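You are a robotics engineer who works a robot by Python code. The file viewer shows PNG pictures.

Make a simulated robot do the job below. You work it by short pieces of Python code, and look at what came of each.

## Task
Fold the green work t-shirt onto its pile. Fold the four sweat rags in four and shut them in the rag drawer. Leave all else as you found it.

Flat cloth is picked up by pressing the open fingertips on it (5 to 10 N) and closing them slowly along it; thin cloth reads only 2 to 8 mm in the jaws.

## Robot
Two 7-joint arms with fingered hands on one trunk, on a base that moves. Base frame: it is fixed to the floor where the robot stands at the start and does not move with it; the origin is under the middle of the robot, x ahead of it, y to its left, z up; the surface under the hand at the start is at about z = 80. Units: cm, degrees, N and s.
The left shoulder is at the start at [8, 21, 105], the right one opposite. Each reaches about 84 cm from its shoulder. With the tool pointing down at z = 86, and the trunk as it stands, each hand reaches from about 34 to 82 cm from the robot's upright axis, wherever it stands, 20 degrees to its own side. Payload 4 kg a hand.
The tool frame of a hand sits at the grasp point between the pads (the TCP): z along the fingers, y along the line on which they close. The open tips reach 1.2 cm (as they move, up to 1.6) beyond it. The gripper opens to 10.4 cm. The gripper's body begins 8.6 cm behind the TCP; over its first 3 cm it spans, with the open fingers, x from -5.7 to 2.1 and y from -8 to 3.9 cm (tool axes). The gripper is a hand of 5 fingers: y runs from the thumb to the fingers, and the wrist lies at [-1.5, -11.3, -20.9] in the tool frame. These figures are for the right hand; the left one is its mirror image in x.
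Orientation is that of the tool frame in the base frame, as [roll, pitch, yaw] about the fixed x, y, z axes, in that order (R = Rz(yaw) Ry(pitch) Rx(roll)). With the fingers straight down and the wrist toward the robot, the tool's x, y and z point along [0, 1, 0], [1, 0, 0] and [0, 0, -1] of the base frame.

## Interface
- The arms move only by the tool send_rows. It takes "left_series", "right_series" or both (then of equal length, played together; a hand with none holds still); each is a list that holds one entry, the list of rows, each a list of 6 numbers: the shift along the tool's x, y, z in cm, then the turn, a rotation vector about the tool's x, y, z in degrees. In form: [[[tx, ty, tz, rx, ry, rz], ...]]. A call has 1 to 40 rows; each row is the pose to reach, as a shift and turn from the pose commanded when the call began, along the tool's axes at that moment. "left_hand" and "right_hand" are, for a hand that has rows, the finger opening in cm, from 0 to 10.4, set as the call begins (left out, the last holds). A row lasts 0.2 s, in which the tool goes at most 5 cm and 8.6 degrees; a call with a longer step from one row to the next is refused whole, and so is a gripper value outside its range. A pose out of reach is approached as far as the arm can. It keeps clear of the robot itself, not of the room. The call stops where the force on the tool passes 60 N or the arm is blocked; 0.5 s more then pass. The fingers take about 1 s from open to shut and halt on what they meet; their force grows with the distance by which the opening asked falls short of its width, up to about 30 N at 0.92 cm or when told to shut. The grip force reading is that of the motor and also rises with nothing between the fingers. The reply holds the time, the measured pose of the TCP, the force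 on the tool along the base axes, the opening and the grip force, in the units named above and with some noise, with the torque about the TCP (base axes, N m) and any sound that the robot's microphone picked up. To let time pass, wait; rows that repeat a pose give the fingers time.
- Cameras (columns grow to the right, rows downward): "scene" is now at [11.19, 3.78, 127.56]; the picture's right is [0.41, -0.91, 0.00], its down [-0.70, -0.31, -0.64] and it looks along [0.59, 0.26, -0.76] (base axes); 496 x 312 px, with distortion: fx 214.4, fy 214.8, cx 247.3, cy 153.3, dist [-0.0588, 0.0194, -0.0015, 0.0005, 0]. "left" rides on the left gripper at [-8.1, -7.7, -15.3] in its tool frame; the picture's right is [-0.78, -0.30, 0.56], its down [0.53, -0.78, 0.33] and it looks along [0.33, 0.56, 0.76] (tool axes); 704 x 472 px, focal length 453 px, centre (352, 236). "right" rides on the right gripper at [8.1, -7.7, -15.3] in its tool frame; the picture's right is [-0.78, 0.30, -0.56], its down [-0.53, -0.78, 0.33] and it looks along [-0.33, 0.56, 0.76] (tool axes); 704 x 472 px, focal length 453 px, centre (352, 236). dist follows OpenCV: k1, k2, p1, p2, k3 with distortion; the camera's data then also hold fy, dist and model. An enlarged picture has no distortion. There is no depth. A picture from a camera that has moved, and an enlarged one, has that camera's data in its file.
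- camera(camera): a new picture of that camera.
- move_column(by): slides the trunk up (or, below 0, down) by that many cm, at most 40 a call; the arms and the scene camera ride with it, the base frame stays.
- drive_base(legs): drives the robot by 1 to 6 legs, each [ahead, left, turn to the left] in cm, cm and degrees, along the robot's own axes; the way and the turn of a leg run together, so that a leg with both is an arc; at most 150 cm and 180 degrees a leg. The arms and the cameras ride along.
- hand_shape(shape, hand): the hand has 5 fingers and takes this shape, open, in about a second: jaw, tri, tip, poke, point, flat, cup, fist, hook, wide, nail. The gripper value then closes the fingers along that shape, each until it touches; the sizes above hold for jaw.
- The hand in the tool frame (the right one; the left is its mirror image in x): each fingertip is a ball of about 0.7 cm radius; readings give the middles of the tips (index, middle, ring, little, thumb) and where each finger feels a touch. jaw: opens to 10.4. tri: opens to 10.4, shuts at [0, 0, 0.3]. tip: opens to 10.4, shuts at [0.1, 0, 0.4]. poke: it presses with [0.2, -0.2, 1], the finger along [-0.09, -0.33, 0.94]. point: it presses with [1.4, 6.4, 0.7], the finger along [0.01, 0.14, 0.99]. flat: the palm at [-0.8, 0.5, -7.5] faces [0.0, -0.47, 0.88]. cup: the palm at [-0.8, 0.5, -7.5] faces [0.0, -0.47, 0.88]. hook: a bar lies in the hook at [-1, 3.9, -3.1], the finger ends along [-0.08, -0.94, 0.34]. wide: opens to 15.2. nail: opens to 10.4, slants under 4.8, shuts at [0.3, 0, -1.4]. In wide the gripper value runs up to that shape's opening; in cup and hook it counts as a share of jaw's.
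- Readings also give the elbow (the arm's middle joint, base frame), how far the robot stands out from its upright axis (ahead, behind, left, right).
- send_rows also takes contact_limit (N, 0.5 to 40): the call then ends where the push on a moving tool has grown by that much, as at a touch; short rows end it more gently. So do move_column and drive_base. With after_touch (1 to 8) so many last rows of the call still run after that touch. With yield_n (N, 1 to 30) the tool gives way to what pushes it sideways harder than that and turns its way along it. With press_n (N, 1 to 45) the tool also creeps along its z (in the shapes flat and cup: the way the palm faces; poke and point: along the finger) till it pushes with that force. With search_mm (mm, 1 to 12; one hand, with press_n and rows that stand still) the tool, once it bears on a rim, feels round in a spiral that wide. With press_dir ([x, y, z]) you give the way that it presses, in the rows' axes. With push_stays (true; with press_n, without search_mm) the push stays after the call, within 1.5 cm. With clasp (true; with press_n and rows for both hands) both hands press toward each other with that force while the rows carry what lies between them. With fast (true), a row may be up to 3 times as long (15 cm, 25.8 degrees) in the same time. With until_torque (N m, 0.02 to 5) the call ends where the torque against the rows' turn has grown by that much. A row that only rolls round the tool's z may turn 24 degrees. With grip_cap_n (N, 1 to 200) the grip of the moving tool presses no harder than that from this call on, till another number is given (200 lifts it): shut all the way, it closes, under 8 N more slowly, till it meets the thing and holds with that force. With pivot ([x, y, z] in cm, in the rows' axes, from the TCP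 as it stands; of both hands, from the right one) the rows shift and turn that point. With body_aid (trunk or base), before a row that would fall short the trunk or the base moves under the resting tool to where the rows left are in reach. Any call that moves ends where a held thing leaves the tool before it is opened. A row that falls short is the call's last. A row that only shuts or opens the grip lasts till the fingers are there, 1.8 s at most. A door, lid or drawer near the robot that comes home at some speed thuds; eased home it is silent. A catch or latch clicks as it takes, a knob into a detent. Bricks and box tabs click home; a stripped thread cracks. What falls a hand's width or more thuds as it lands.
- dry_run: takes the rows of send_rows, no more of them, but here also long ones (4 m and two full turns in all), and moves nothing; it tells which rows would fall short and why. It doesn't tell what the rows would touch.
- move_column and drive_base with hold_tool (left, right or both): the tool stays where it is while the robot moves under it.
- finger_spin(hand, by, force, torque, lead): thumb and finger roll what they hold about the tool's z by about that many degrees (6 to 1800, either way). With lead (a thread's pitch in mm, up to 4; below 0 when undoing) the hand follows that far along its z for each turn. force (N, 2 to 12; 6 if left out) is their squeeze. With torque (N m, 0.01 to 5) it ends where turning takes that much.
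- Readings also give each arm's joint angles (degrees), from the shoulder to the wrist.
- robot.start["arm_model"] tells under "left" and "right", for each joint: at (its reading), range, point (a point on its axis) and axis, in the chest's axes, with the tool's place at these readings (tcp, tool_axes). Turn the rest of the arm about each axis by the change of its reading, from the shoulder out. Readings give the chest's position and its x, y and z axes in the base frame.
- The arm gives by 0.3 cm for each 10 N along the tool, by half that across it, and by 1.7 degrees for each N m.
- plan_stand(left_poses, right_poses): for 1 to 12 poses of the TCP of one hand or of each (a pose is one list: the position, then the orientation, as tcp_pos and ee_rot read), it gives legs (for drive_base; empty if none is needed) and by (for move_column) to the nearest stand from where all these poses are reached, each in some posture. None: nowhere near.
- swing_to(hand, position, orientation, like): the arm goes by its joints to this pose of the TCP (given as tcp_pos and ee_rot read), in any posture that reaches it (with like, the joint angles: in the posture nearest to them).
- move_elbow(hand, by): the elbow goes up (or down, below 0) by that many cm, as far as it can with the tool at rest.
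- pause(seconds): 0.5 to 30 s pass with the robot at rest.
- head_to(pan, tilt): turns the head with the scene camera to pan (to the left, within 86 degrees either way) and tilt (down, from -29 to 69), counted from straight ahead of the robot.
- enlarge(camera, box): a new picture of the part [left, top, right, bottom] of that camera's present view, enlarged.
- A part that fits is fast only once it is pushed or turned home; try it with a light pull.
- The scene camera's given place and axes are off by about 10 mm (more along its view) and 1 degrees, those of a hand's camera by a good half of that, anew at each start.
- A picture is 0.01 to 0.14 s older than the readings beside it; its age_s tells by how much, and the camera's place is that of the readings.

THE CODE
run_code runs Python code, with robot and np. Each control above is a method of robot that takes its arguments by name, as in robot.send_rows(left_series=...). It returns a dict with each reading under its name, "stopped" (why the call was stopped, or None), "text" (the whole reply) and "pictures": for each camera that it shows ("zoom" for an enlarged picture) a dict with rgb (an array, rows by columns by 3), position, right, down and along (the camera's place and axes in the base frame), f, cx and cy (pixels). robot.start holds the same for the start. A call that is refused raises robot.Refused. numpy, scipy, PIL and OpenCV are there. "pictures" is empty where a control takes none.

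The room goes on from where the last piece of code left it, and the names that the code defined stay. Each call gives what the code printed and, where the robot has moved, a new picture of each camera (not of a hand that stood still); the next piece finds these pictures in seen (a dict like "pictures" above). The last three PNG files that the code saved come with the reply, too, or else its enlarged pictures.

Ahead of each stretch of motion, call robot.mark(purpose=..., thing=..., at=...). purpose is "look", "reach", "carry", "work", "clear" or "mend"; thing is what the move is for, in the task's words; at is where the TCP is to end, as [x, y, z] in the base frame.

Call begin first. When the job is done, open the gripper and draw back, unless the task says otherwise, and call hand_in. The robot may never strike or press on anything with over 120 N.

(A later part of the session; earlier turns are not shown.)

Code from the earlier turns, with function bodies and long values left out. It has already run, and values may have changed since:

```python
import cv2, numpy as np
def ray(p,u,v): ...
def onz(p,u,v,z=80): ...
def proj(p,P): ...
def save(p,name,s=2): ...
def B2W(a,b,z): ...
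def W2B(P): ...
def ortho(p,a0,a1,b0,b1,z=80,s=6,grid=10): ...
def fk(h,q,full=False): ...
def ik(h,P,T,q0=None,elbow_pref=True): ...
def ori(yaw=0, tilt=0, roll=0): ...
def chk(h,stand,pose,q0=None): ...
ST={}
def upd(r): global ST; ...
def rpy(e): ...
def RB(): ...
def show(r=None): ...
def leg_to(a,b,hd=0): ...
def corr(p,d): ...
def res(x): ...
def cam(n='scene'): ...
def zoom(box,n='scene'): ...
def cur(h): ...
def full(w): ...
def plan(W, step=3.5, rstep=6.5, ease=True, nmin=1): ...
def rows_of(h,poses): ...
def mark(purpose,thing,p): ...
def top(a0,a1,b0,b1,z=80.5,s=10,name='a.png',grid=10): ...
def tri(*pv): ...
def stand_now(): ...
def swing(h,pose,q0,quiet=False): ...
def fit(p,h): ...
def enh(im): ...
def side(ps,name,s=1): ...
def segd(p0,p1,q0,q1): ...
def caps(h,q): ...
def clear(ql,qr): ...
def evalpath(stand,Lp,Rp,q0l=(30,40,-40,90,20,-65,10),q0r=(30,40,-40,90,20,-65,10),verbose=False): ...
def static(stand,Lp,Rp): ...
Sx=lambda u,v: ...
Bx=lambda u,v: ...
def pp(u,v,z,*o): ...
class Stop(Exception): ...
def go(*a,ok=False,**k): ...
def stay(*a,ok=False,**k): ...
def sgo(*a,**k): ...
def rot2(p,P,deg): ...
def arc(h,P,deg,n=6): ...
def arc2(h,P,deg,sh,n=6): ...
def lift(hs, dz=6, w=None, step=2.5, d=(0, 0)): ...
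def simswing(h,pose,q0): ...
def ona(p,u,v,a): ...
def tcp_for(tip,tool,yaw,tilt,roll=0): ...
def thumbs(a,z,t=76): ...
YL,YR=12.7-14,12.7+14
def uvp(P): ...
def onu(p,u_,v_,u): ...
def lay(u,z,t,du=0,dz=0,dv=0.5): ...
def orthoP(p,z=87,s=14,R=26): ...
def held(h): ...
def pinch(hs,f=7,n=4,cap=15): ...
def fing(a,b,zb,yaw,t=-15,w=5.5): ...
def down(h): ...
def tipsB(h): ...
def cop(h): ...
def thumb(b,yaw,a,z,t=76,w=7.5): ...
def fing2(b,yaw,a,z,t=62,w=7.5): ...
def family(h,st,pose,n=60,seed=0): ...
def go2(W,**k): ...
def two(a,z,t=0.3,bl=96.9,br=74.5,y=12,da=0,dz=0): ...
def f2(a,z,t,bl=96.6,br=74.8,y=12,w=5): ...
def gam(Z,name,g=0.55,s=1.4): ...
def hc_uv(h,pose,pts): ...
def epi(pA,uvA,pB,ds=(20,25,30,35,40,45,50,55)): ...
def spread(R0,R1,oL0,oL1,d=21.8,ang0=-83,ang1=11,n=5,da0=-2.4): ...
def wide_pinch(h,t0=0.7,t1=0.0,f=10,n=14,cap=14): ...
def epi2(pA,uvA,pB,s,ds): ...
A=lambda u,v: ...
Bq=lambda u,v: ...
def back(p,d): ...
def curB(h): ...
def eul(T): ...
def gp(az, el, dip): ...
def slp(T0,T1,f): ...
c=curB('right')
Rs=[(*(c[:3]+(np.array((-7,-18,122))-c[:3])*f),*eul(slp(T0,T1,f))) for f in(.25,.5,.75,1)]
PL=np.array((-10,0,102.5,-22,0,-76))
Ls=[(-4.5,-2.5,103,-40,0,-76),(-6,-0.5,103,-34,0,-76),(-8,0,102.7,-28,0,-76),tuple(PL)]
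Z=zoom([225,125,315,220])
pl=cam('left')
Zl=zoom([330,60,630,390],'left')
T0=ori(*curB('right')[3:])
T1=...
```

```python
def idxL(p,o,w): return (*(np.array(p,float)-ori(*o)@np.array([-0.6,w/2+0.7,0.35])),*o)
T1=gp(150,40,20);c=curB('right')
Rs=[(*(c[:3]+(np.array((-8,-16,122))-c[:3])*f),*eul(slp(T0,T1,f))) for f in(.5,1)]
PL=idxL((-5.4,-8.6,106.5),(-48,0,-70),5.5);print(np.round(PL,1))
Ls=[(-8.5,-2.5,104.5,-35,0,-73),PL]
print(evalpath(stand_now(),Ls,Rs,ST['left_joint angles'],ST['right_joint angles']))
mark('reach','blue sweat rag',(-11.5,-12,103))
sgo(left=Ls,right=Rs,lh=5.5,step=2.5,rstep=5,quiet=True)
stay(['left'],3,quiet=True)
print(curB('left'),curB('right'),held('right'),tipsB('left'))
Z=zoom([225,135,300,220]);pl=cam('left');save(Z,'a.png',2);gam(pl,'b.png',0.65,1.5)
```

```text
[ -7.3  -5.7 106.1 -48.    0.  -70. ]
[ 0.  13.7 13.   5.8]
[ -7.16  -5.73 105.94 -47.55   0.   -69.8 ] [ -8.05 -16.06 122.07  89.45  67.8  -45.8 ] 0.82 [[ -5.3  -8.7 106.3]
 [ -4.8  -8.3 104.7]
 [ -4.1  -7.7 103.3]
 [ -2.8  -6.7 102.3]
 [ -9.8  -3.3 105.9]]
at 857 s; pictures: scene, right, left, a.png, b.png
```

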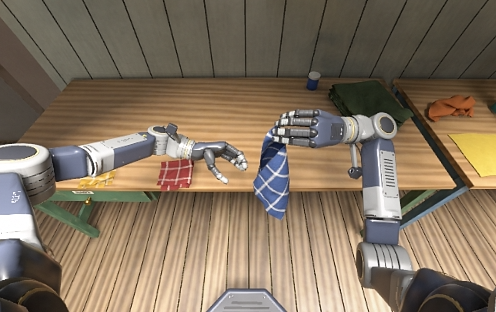

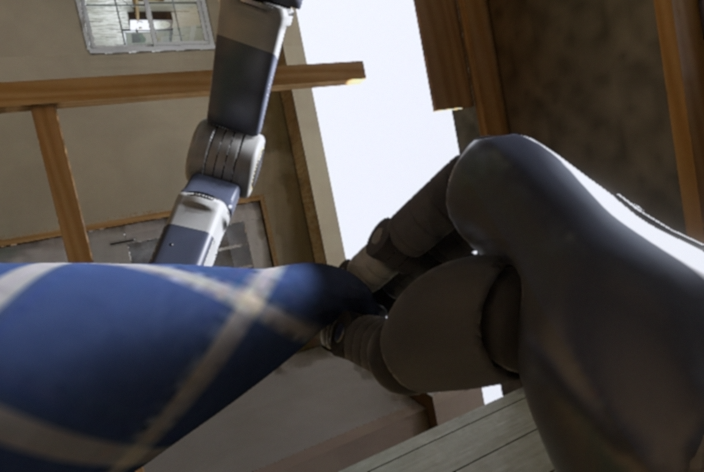

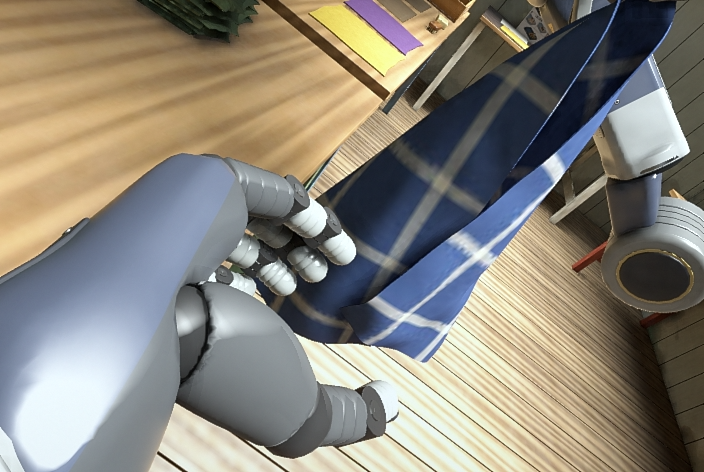

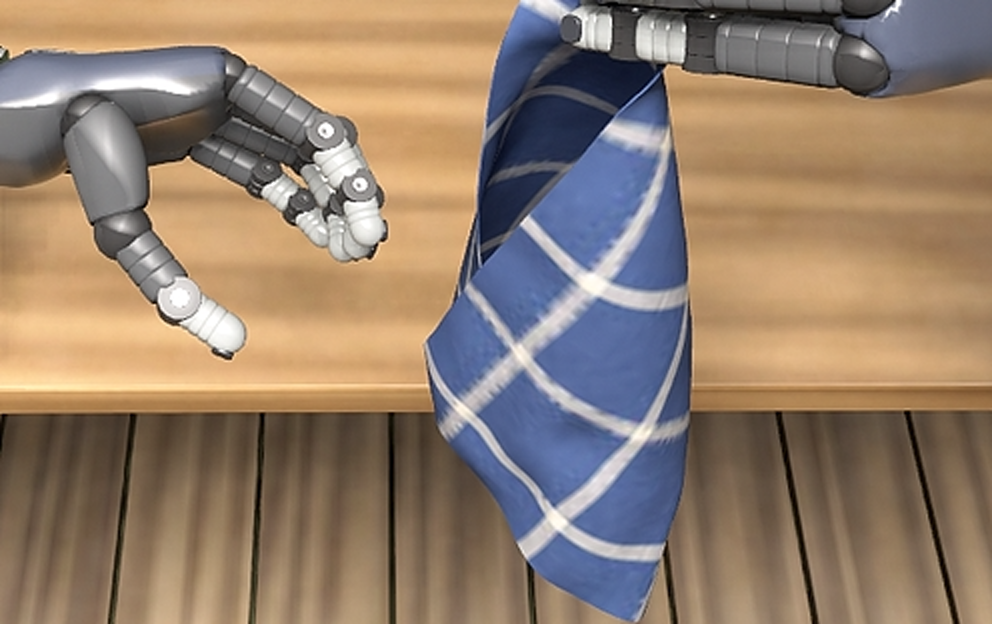

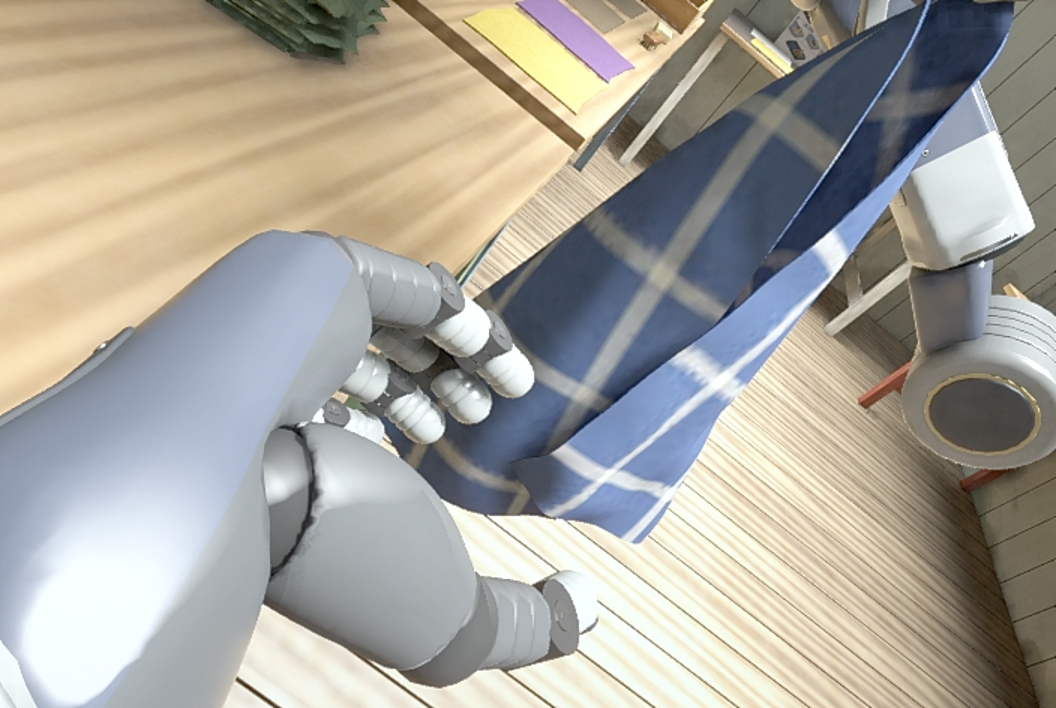

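```python
PT={}
for n,(r_,s_) in dict(X11=((598,478),(460,412)),Ea=((557,450),(427,346)),X21=((728,383),(518,355)),Eb=((683,352),(467,287)),X31=((835,255),(592,286)),Ec=((548,515),(444,435))).items():
    PT[n]=tri((pl,np.array(r_)/1.5),(Z,np.array(s_)/2));print(n,np.round(PT[n],1))
from scipy.optimize import least_squares
o=np.array(pl['position']);U=[(765,118),(662,272),(585,400),(525,497)]
D_=[ray(pl,*(np.array(u)/1.5)) for u in U];D_=[d/np.linalg.norm(d) for d in D_];A0=B2W(*curB('right')[:3])
def res(t):
    P=[o+d*k for d,k in zip(D_,t)]
    return [np.linalg.norm(P[i]-P[i+1])-5.75 for i in range(3)]+[0.5*(np.linalg.norm(P[0]-A0)-5.7)*0]+[0.3*np.linalg.norm(P[i]-2*P[i+1]+P[i+2]) for i in range(2)]
s=least_squares(res,[23,24,26,29]);print(s.x,s.fun)
for d,k in zip(D_,s.x): print(np.round(W2B(o+d*k),1),round(np.linalg.norm(o+d*k-A0),1),np.round(proj(Z,[o+d*k])[0]*2))
print('Dtip');epi2(pl,np.array((513,460))/1.5,Z,2,[25,26,27,28,29])
print('Bedge');epi2(pl,np.array((835,165))/1.5,Z,2,[21,22,23,24,25,26])
```

```text
X11 [-11.2 -12.3 102.    0.1]
Ea [ -8.8 -11.  103.    0. ]
X21 [-12.2 -14.1 108.    0.1]
Eb [ -9.7 -12.3 108.7   0. ]
X31 [-12.2 -16.4 113.1   0.2]
Ec [-10.8 -11.8  99.3   0. ]
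[22.9  23.85 26.07 29.52] [-0.04  0.06 -0.03  0.    0.09  0.11]
Traceback (most recent call last):
  File "code240", line 12, in <module>
    for d,k in zip(D_,s.x): print(np.round(W2B(o+d*k),1),round(np.linalg.norm(o+d*k-A0),1),np.round(proj(Z,[o+d*k])[0]*2))
                                           ~~~^^^^^^^
  File "code4", line 8, in W2B
    def W2B(P): P=np.array(P,float); return np.array([P@EA-A0,P@EB,P[2]])
                                            ~~~~~~~~^^^^^^^^^^^^^^^^^^^^^
ValueError: setting an array element with a sequence. The requested array has an inhomogeneous shape after 1 dimensions. The detected shape was (3,) + inhomogeneous part.
at 857 s; pictures: none, as the robot has not moved
```

```python
APX=np.array(A0);A0=0.0
A0=float(tri((pl,np.array((598,478))/1.5),(Z,np.array((460,412))/2))[0]-PT['X11'][0]);print(A0,curB('right'),curB('left'))
import types,dis
used=set()
for n,f in list(globals().items()):
    if isinstance(f,types.FunctionType) and f.__code__.co_filename.startswith('code'):
        for i in dis.get_instructions(f):
            if i.opname=='LOAD_GLOBAL' and i.argval in globals() and not callable(globals()[i.argval]) and not isinstance(globals()[i.argval],types.ModuleType): used.add((i.argval,n))
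print(sorted({u[0] for u in used}))
for d,k in zip(D_,s.x): print(np.round(W2B(o+d*k),1),round(np.linalg.norm(o+d*k-APX),1),np.round(proj(Z,[o+d*k])[0]*2))
print('Dtip');epi2(pl,np.array((513,460))/1.5,Z,2,[25,26,27,28,29])
print('Bedge');epi2(pl,np.array((835,165))/1.5,Z,2,[21,22,23,24,25,26])
```

```text
37.36152284792042 [ -8.05 -16.06 122.07  89.45  67.8  -45.8 ] [ -7.16  -5.73 105.94 -47.55   0.   -69.8 ]
['A0', 'AM', 'CAL', 'D_', 'EA', 'EB', 'PC', 'ST', 'TH', 'TH75', 'U', 'V', 'YL', 'YR', 'Z2', 'Z3', 'o', 'robot']
[ -6.7 -14.5 115.5] 6.9 [534. 110.]
[ -7.6 -13.8 109.9] 12.4 [504. 223.]
[ -8.7 -13.  104.2] 18.1 [477. 328.]
[ -9.8 -12.5  98.6] 23.8 [462. 419.]
Dtip
   25 [ -7.8 -10.1 102.2] [403. 334.]
   26 [ -7.9 -10.8 101.5] [421. 346.]
   27 [ -8.1 -11.5 100.8] [438. 357.]
   28 [ -8.2 -12.3 100.1] [455. 368.]
   29 [ -8.4 -13.   99.5] [472. 379.]
Bedge
   21 [ -8.8 -12.3 116. ] [473. 147.]
   22 [ -9.  -13.2 115.9] [501. 154.]
   23 [ -9.2 -14.2 115.8] [530. 162.]
   24 [ -9.4 -15.2 115.6] [559. 170.]
   25 [ -9.7 -16.1 115.5] [588. 178.]
   26 [ -9.9 -17.1 115.3] [617. 186.]
at 857 s; pictures: none, as the robot has not moved
```

```python
oL=(-48,0,-70)
Wp=[idxL(p,oL,5.5) for p in[(-6.9,-11.5,106.3),(-8.9,-12.6,106.3),(-10.4,-13.1,106.1)]]
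sgo(left=Wp,step=1.2,quiet=True)
print(tipsB('left'))
Z=zoom([230,145,295,210]);pl=cam('left');save(Z,'a.png',2);Zl=zoom([230,170,500,400],'left');gam(Zl,'b.png',0.6,1.4)
```

```text
[[-10.4 -13.  106.3]
 [-10.  -12.6 104.7]
 [ -9.3 -12.  103.2]
 [ -7.9 -11.1 102.2]
 [-14.9  -7.6 105.8]]
at 859 s; pictures: scene, left, a.png, b.png
```

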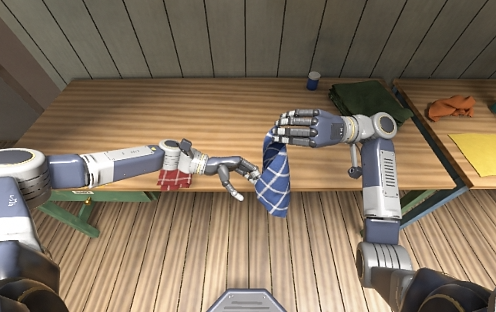

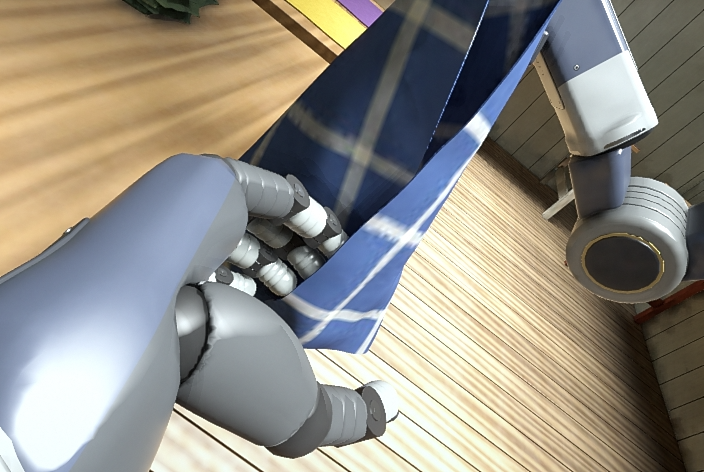

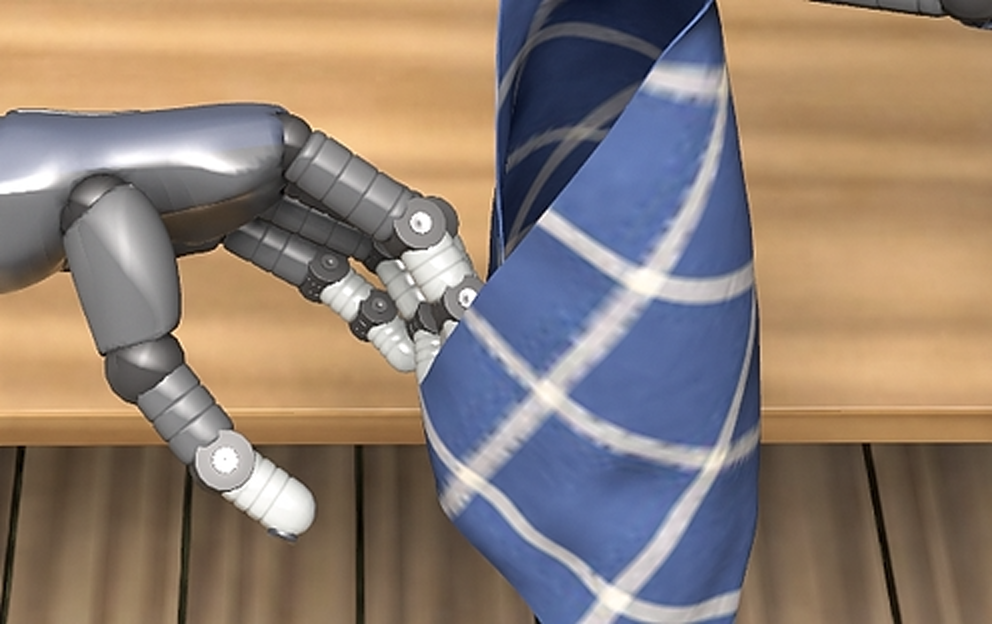

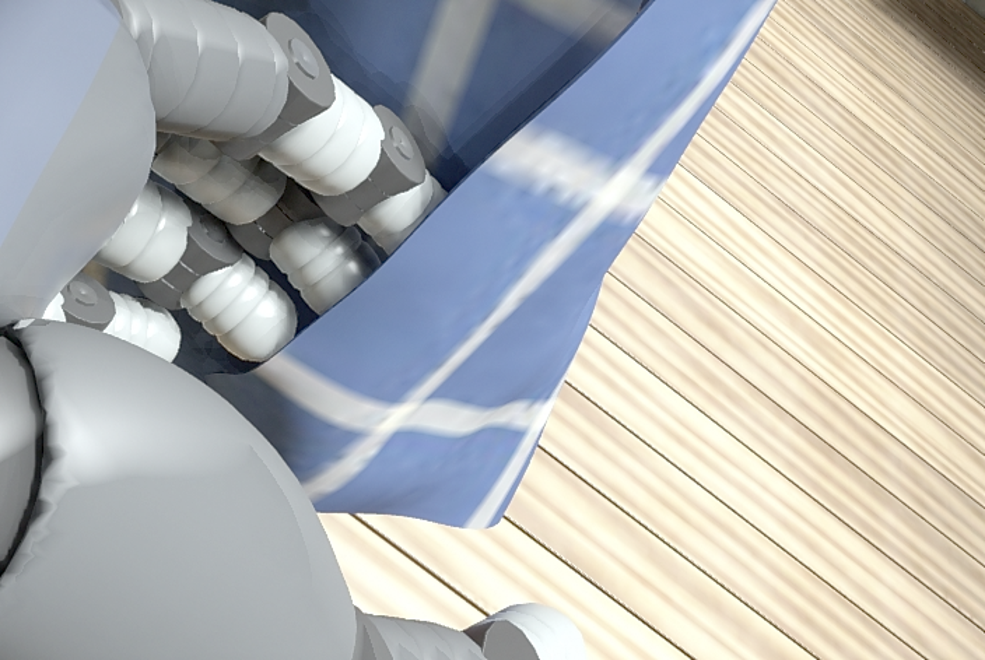

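```python
oL=(-48,0,-74)
Wp=[idxL((-10.5,-12.9,104.6),(-48,0,-72),4),idxL((-11.1,-13.0,102.8),oL,2.6)]
sgo(left=Wp,lh=2.6,step=1.3,quiet=True)
print(tipsB('left'))
Z=zoom([230,145,295,210]);pl=cam('left');save(Z,'a.png',2);Zl=zoom([230,170,500,400],'left');gam(Zl,'b.png',0.6,1.4)
```

```text
[[-11.3 -12.9 102.7]
 [-10.8 -12.7 101. ]
 [-10.4 -12.1  99.5]
 [ -9.  -11.2  98.4]
 [-13.7 -10.  102.1]]
at 861 s; pictures: scene, left, a.png, b.png
```

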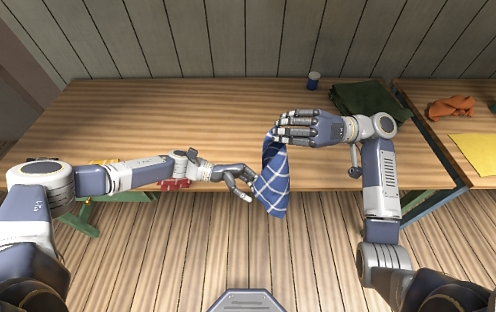

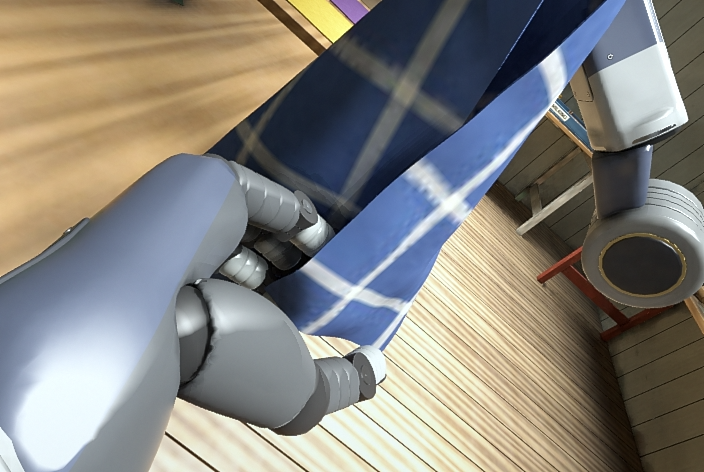

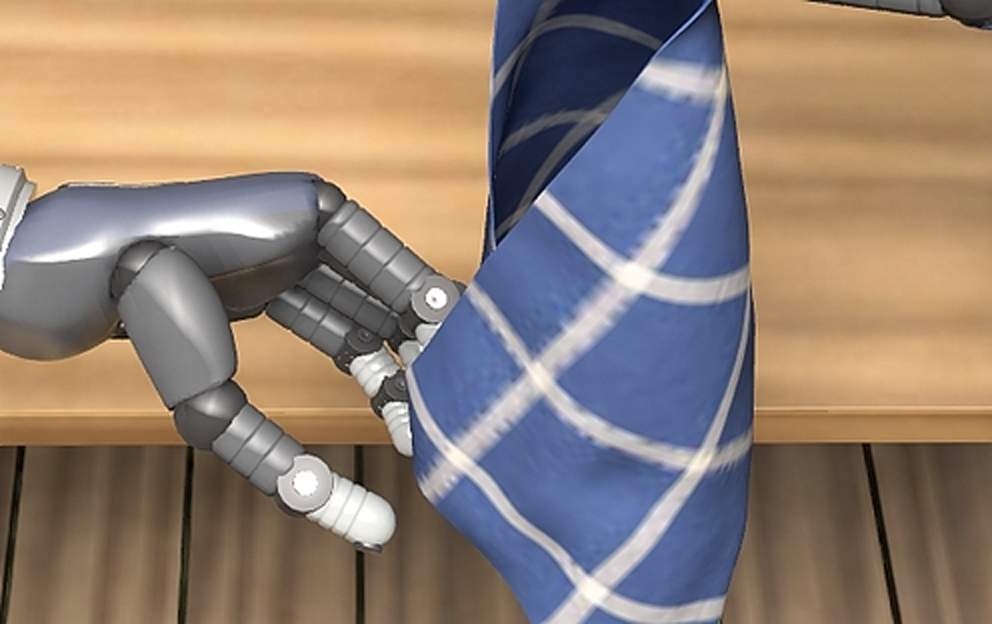

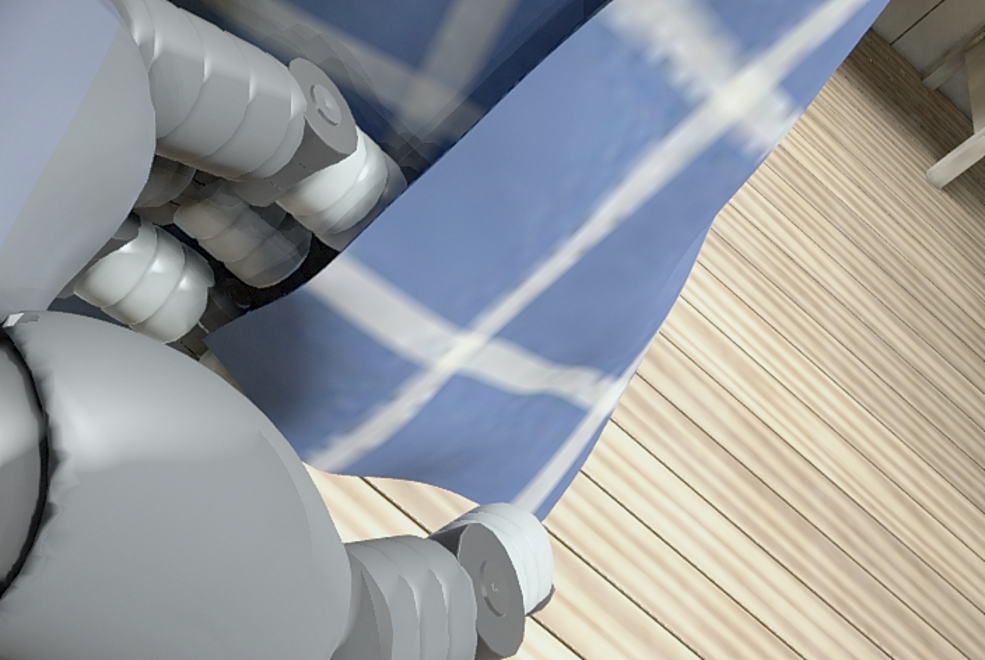

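```python
c=curB('left');y=ori(*c[3:])[:,1]
go(left=[(*(c[:3]+0.6*y),*c[3:])],lh=0,grip_cap_n=7.5,nmin=4,quiet=True,ok=True)
stay(['left'],3,w=0,grip_cap_n=11,quiet=True)
print(held('left'),ST['left_grasp_force'],held('right'),curB('left'))
Z=zoom([230,145,295,210]);pl=cam('left');side([pl,Z],'a.png',1.2)
R0_=curB('right');L0_=curB('left');print(np.linalg.norm(R0_[:3]-L0_[:3]))
```

```text
0.97 11.1 0.82 [-11.73 -11.72 102.09 -47.25  -0.6  -74.2 ]
x offsets [   0  704 1200]
20.81539334242809
at 864 s; pictures: scene, left, a.png
```

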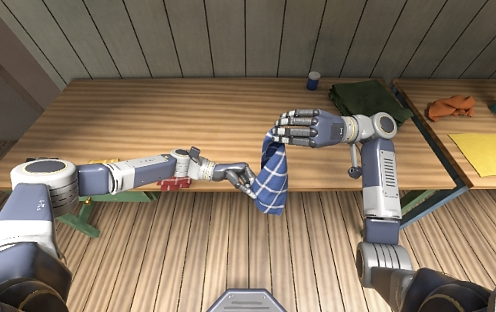

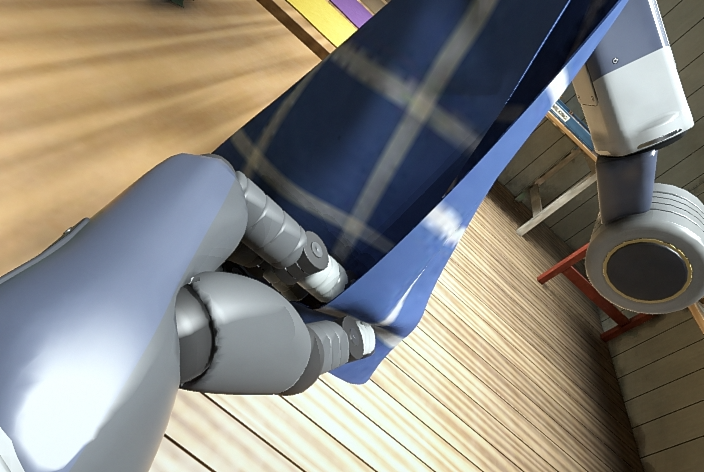

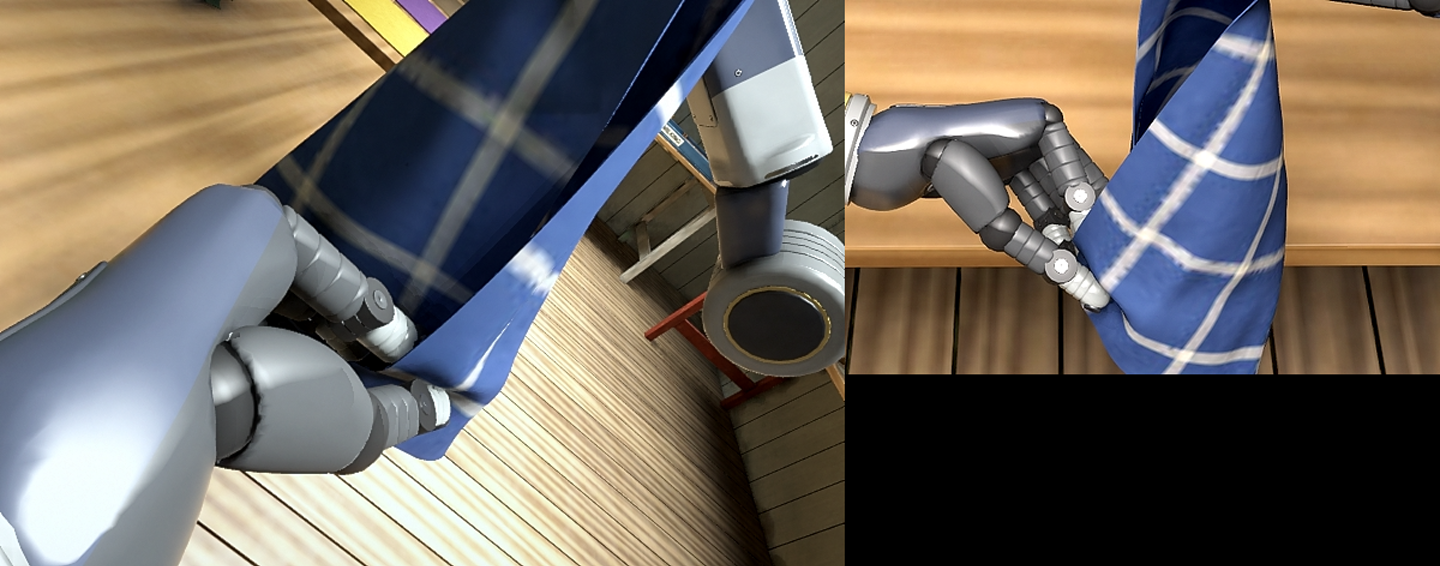

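```python
cR=curB('right');cL=curB('left');print(YL,YR)
R1=np.array((-7,-20.3,113.));TR0=ori(*cR[3:]);TR1=ori(16,30,0);TL0=ori(*cL[3:]);TL1=ori(-16,30,0)
v0=cL[:3]-cR[:3];an0=np.arctan2(v0[2],v0[1])
Ls,Rs=[],[]
for f in np.linspace(0,1,7)[1:]:
    Rp=cR[:3]+(R1-cR[:3])*f;an=an0*(1-f);dd=20.5+2.0*f
    Ls.append((Rp[0]+v0[0]*(1-f),Rp[1]+dd*np.cos(an),Rp[2]+dd*np.sin(an),*eul(slp(TL0,TL1,f))));Rs.append((*Rp,*eul(slp(TR0,TR1,f))))
print(np.round(Ls,1),np.round(Rs,1),sep='\n')
print(evalpath(stand_now(),Ls,Rs,ST['left_joint angles'],ST['right_joint angles'],verbose=True))
```

```text
-1.3000000000000007 26.7
[[-10.9  -7.9 101.7 -43.1   3.2 -61.1]
 [-10.2  -4.4 102.4 -38.8   7.4 -48.2]
 [ -9.4  -1.4 104.1 -34.2  11.9 -35.4]
 [ -8.6   0.7 106.5 -29.   17.1 -23.1]
 [ -7.8   2.  109.5 -23.   23.  -11.2]
 [ -7.    2.2 113.  -16.   30.   -0. ]]
[[ -7.8 -16.8 120.6  77.   65.9 -35.5]
 [ -7.7 -17.5 119.1  65.5  61.6 -25.8]
 [ -7.5 -18.2 117.6  54.   55.7 -17. ]
 [ -7.3 -18.9 116.   42.   48.4  -9.5]
 [ -7.2 -19.6 114.5  29.4  39.7  -3.7]
 [ -7.  -20.3 113.   16.   30.    0. ]]
left [-10.94  -7.9  101.74 -43.09   3.22 -61.11] [  43.   71. -121.   77.  -10.   42.  135.] e 0.0 el [-25.  33. 126.]
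right [ -7.83 -16.78 120.58  77.02  65.86 -35.54] [  33.   22.  -21.   93.  110.  -91. -102.] e 0.0 el [-37. -36. 106.]
left [-10.16  -4.4  102.43 -38.8    7.38 -48.17] [  52.   78. -123.   91.  -14.   26.  132.] e 0.0 el [-28.  36. 130.]
right [ -7.67 -17.48 119.07  65.51  61.63 -25.82] [ 36.  12. -20. 104.  99. -82. -91.] e 0.0 el [-42. -33. 105.]
left [ -9.37  -1.45 104.06 -34.16  11.95 -35.45] [  58.   85. -125.  104.  -17.    8.  131.] e 0.0 el [-30.  38. 134.]
right [ -7.5  -18.19 117.55  54.    55.73 -17.01] [ 36.   3. -19. 115.  85. -73. -79.] e 0.0 el [-45. -30. 105.]
left [ -8.58   0.75 106.49 -28.98  17.08 -23.06] [  60.   93. -126.  115.  -16.  -12.  128.] e 0.0 el [-31.  39. 138.]
right [ -7.33 -18.89 116.03  42.03  48.36  -9.51] [ 35.  -3. -21. 123.  66. -64. -63.] e 0.0 el [-48. -28. 105.]
left [ -7.79   2.01 109.55 -23.02  23.   -11.18] [  57.   99. -127.  125.  -13.  -35.  123.] e 0.0 el [-30.  37. 141.]
right [ -7.17 -19.6  114.52  29.36  39.7   -3.71] [ 32.  -6. -27. 129.  39. -58. -39.] e 0.0 el [-49. -28. 105.]
left [ -7.    2.2 113.  -16.   30.   -0. ] [  48.  100. -125.  132.   -7.  -61.  116.] e 0.0 el [-26.  35. 141.]
right [ -7.  -20.3 113.   16.   30.    0. ] [ 27.  -2. -34. 131.   8. -63.  -8.] e 0.0 el [-48. -30. 105.]
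[ 0.  15.3  9.8  3.5]
at 864 s; pictures: none, as the robot has not moved
```

```python
mark('work','blue sweat rag',Ls[-1])
sgo(left=Ls,right=Rs,step=3,rstep=7,quiet=True)
print(curB('left'),curB('right'),held('left'),held('right'),ST['left_joint angles'],ST['right_joint angles'])
Z=zoom([190,110,320,230]);save(Z,'a.png',2)
```

```text
[ -6.98   2.2  113.17 -16.45  29.8   -0.3 ] [ -6.95 -20.34 113.15  16.15  30.    -0.3 ] 0.92 0.86 [49.5, 99.0, -123.5, 131.8, -6.0, -60.3, 113.5] [26.7, -1.9, -33.8, 131.6, 9.0, -63.7, -8.8]
at 868 s; pictures: scene, right, left, a.png
```

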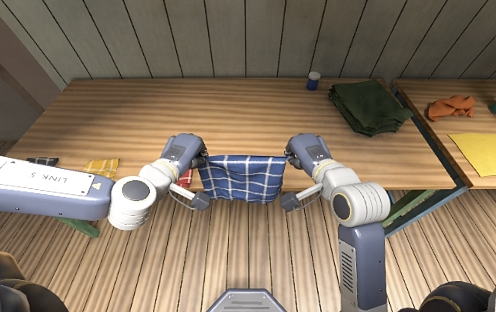

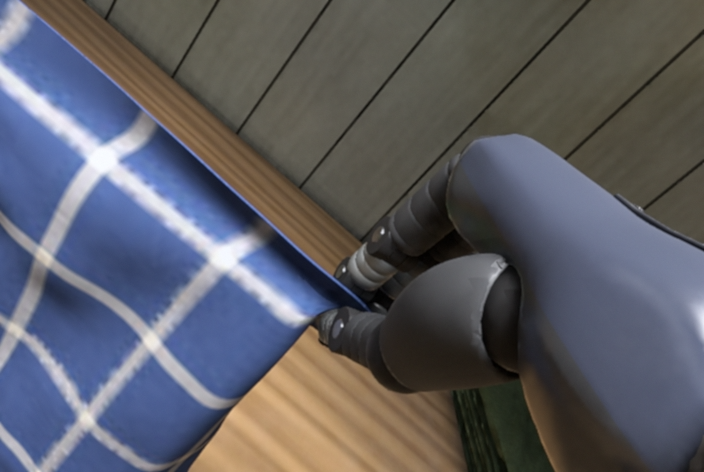

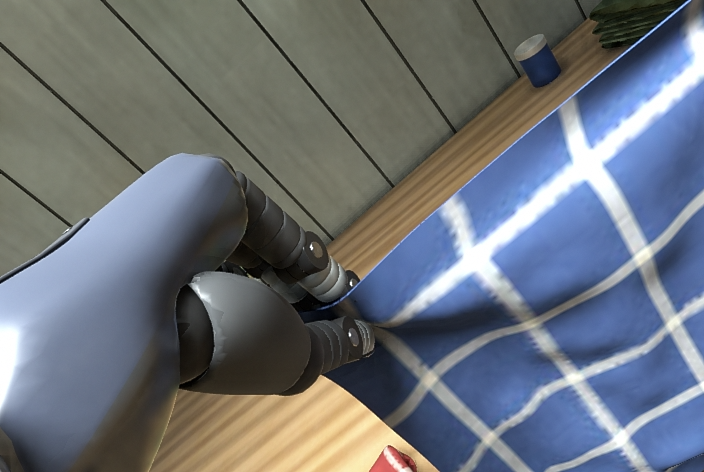

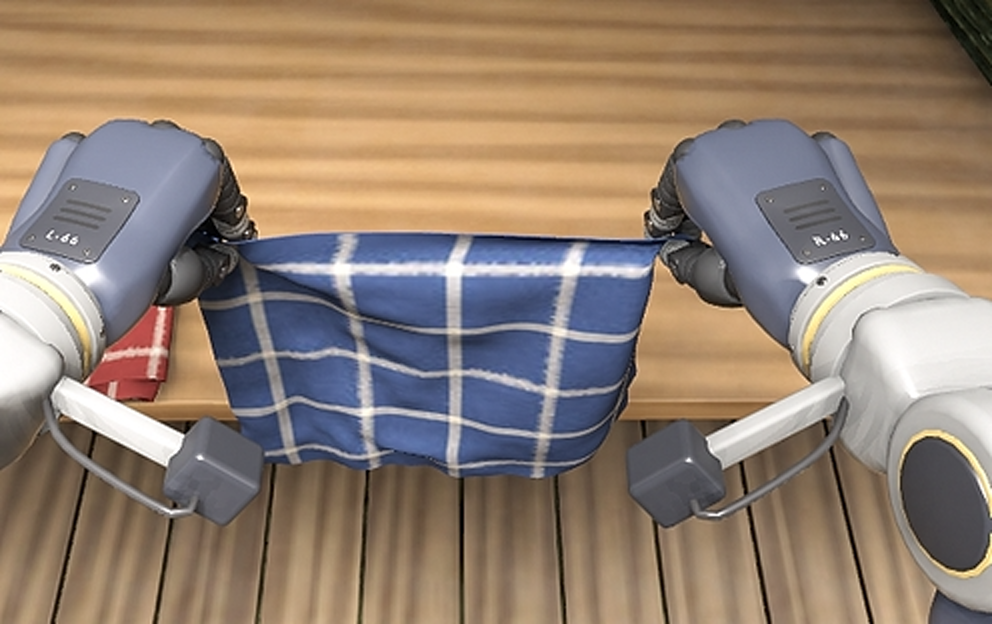

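```python
bL,bR=2.4,-20.3
path=[(-7,101,30),(-1,100.5,30),(6,101.3,30),(13,99,32),(18,95.3,35),(20.7,92.5,38),(15.5,91.3,40),(10,88.3,42),(7.5,85,44),(6.3,82.5,46)]
st=list(stand_now());st[3]-=12
for yw,rl in((16,0),(22,-20),(22,-30),(28,-35)):
    Lp=[(a,bL,z,-16,t,0) for a,z,t in path];Rp=[(a,bR,z,yw,t,rl*(1 if z>86 else .5)) for a,z,t in path]
    print(yw,rl,evalpath(st,Lp,Rp,ST['left_joint angles'],ST['right_joint angles']))
Z=zoom([250,150,300,210]);gam(Z,'a.png',0.7,2)
```

```text
16 0 [ 0.  15.6 10.   5.2]
22 -20 [ 0.  15.6  9.6  5. ]
22 -30 [ 0.  15.6  9.5  4.8]
28 -35 [ 0.  15.6 11.4  4.2]
at 869 s; pictures: a.png
```

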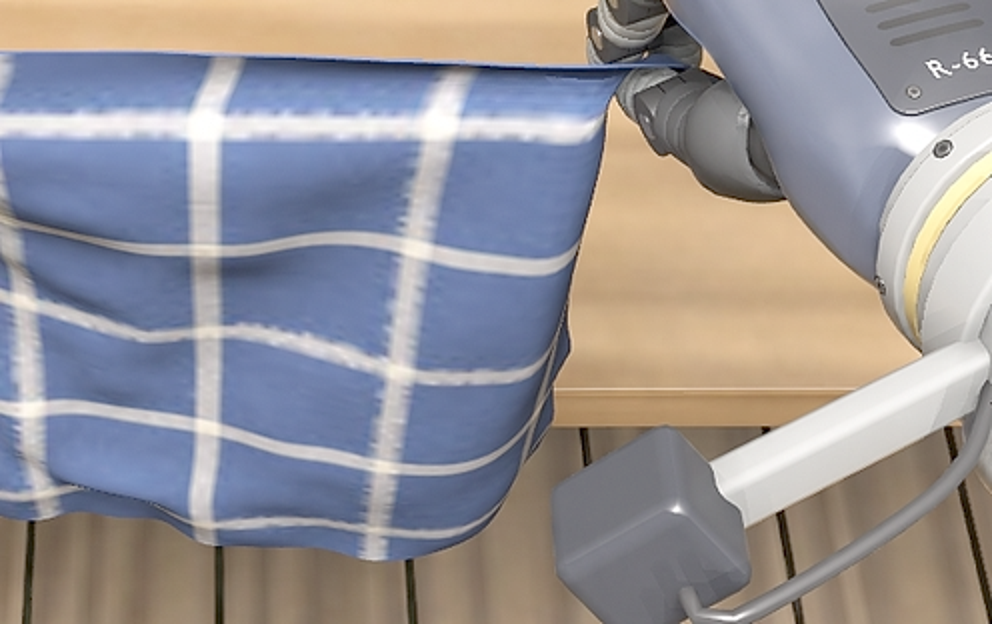

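```python
for oR in((0,15,-30),(5,15,-30),(-5,25,-30),(0,25,-35),(-10,30,-30)):
  for oL in((-16,30,0),(-25,30,0)):
    Lp=[(a,bL,z,oL[0],t,0) for a,z,t in path[:4]];Rp=[(a,bR,z,*oR) for a,z,t in path[:4]]
    print(oR,oL,evalpath(st,Lp,Rp,ST['left_joint angles'],ST['right_joint angles']),np.round(ori(*oR)[:,1],2),hc_uv('left',Lp[0],[(0,0,0)])[1],hc_uv('right',Rp[0],[(0,0,0)])[1])
```

```text
(0, 15, -30) (-16, 30, 0) [ 0.  10.1  2.5  5.8] [0.97 0.13 0.22] [-23.  -1. 110.] [-18.  -7. 108.]
(0, 15, -30) (-25, 30, 0) [ 0.  10.1  4.7  5.8] [0.97 0.13 0.22] [-23.   1. 110.] [-18.  -7. 108.]
(5, 15, -30) (-16, 30, 0) [ 0.  14.2  2.7  5.8] [0.95 0.21 0.22] [-23.  -1. 110.] [-20.  -8. 108.]
(5, 15, -30) (-25, 30, 0) [ 0.  14.2  5.1  5.8] [0.95 0.21 0.22] [-23.   1. 110.] [-20.  -8. 108.]
(-5, 25, -30) (-16, 30, 0) [ 0.  15.6  2.5  5.8] [0.92 0.13 0.37] [-23.  -1. 110.] [-19.  -7. 106.]
(-5, 25, -30) (-25, 30, 0) [ 0.  17.8  4.8  5.8] [0.92 0.13 0.37] [-23.   1. 110.] [-19.  -7. 106.]
(0, 25, -35) (-16, 30, 0) [ 0.  15.6  3.   5.8] [0.91 0.24 0.35] [-23.  -1. 110.] [-20.  -8. 105.]
(0, 25, -35) (-25, 30, 0) [ 0.  17.8  5.4  5.8] [0.91 0.24 0.35] [-23.   1. 110.] [-20.  -8. 105.]
(-10, 30, -30) (-16, 30, 0) [ 0.  15.6  2.3  5.8] [0.9  0.1  0.43] [-23.  -1. 110.] [-19.  -6. 105.]
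(-10, 30, -30) (-25, 30, 0) [ 0.  17.8  4.7  5.8] [0.9  0.1  0.43] [-23.   1. 110.] [-19.  -6. 105.]
at 869 s; pictures: none, as the robot has not moved
```

```python
mark('work','blue sweat rag',(-7,bR,101))
sgo(left=[(-7,bL,113,-26,30,0)],right=[(-7,bR,113,-3,22,-32)],rstep=6,quiet=True)
upd(robot.move_column(by=-12))
print(curB('left'),curB('right'),held('left'),held('right'),stand_now())
Z=zoom([190,110,320,230]);save(Z,'a.png',2)
```

```text
[ -6.9    2.48 100.85 -25.55  30.2    0.3 ] [ -7.07 -20.29 101.01  -2.85  21.9  -31.9 ] 0.97 0.8 (np.float64(-52.648903269246205), np.float64(-8.663977138339241), np.float64(-0.34999999999999787), np.float64(122.61))
at 874 s; pictures: scene, right, left, a.png
```

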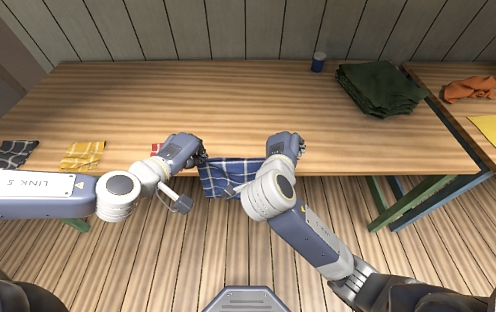

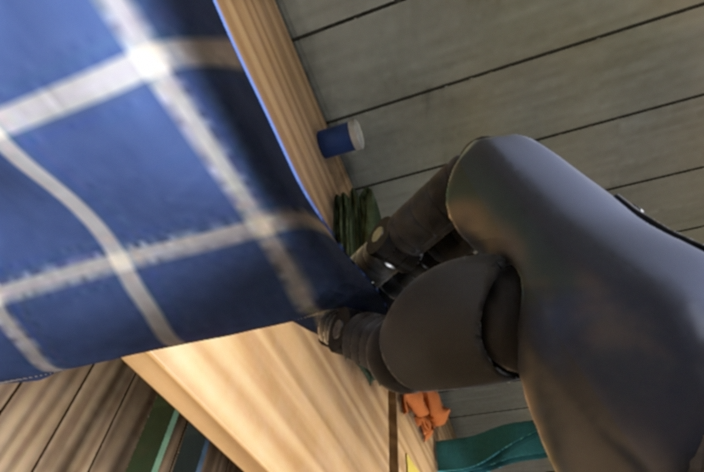

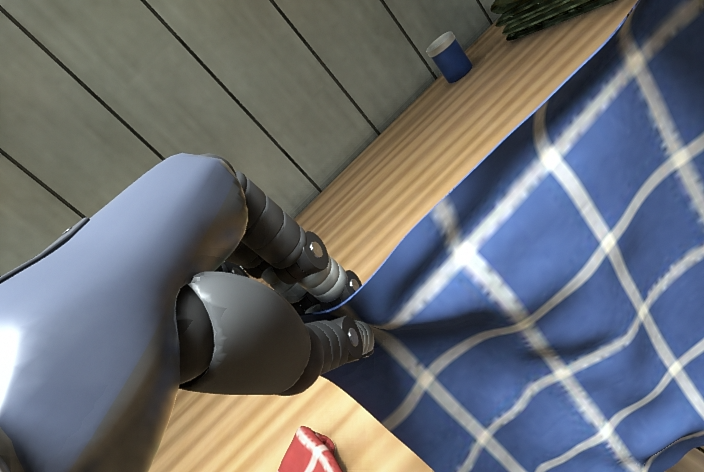

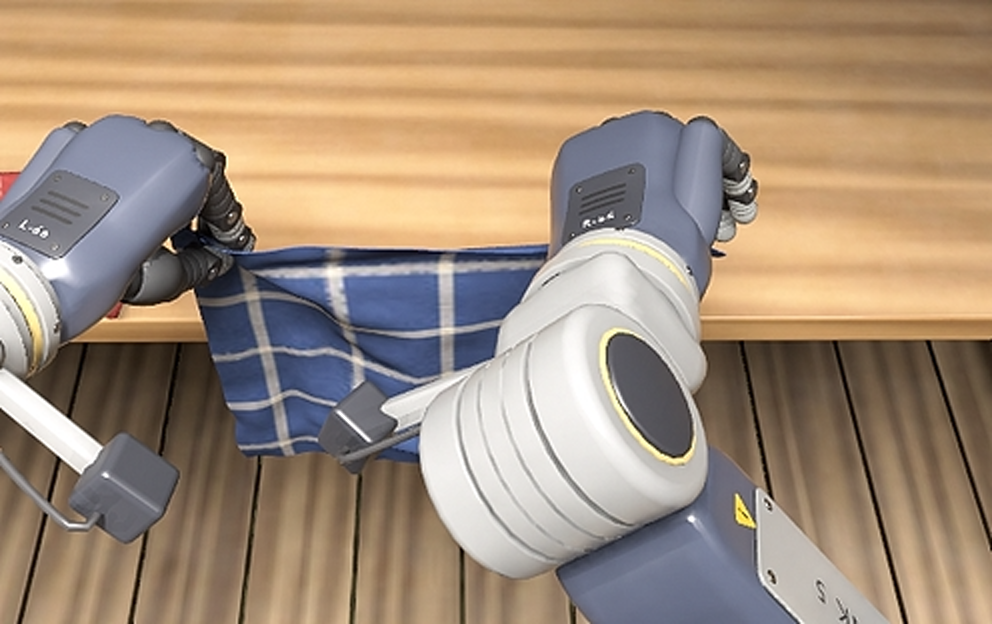

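```python
P1=[(-1,100.5),(6,101.3),(13,99),(18,95.5)]
Lp=[(a,bL,z,-24,30,0) for a,z in P1];Rp=[(a,bR,z,y_,t_,r_) for (a,z),(y_,t_,r_) in zip(P1,[(-3,22,-32),(0,22,-30),(6,25,-22),(14,28,-10)])]
mark('work','blue sweat rag',Lp[-1])
sgo(left=Lp,right=Rp,step=2,quiet=True)
print(curB('left'),curB('right'),held('left'),held('right'))
Z=zoom([190,100,310,200]);save(Z,'a.png',2)
```

```text
[ 17.82   2.22  95.51 -24.35  29.6   -0.1 ] [ 18.01 -20.22  95.33  13.85  28.    -9.8 ] 0.97 0.8
at 878 s; pictures: scene, right, left, a.png
```

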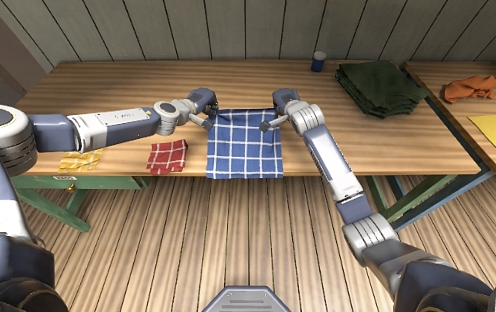

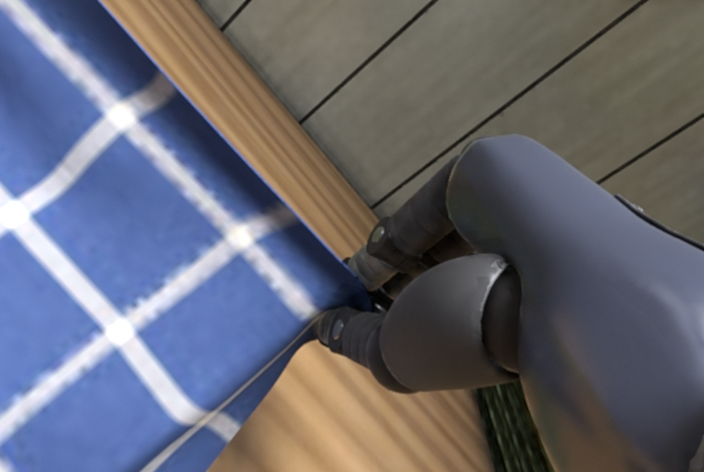

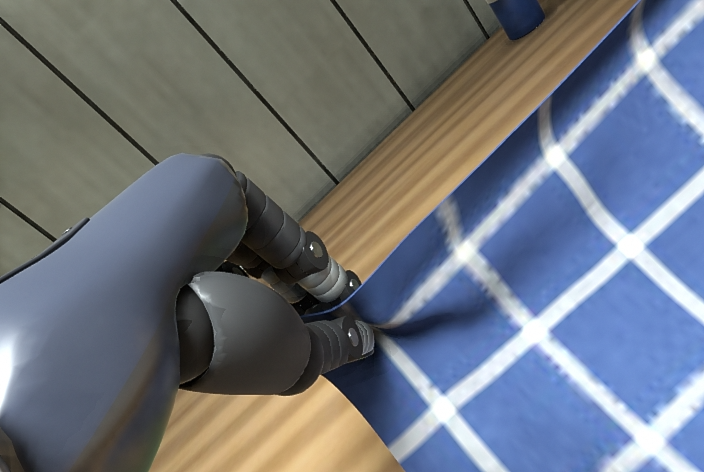

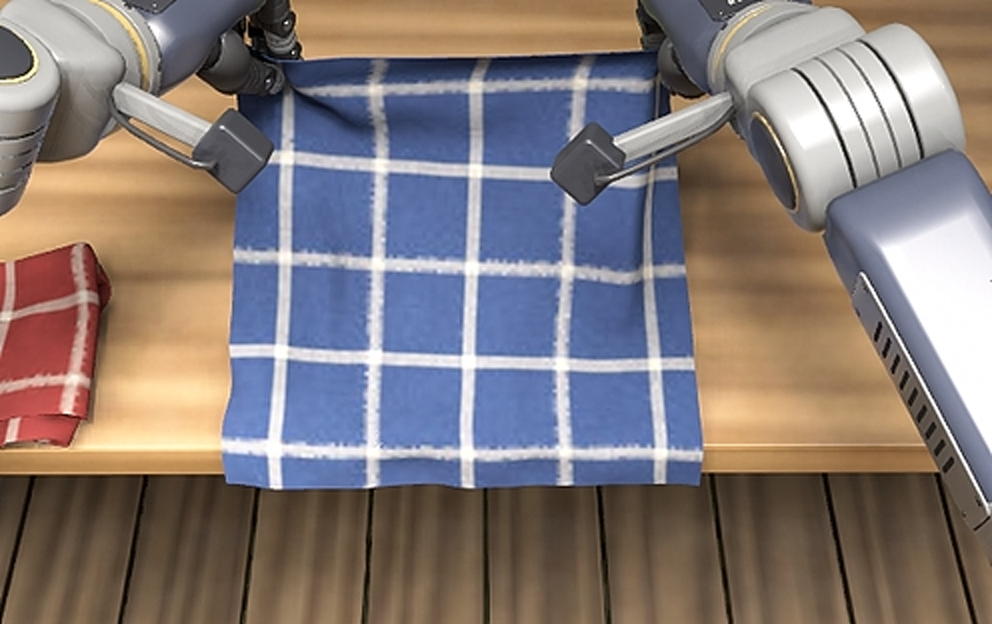

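```python
Lp=[(21,bL,94.2,-22,32,0),(23.3,bL,92.3,-20,34,0)];Rp=[(21,bR,94.2,16,31,-8),(23.3,bR,92.3,18,34,-6)]
sgo(left=Lp,right=Rp,step=1.5,quiet=True)
print(curB('left'),curB('right'),held('left'),held('right'))
Z=top(-5,30,-32,14,z=80.3,s=20,grid=5)
```

```text
[ 23.43   2.44  92.23 -19.95  34.3   -0.2 ] [ 23.34 -20.39  92.37  18.05  34.    -6.3 ] 0.97 0.8
at 880 s; pictures: scene, right, left, a.png
```

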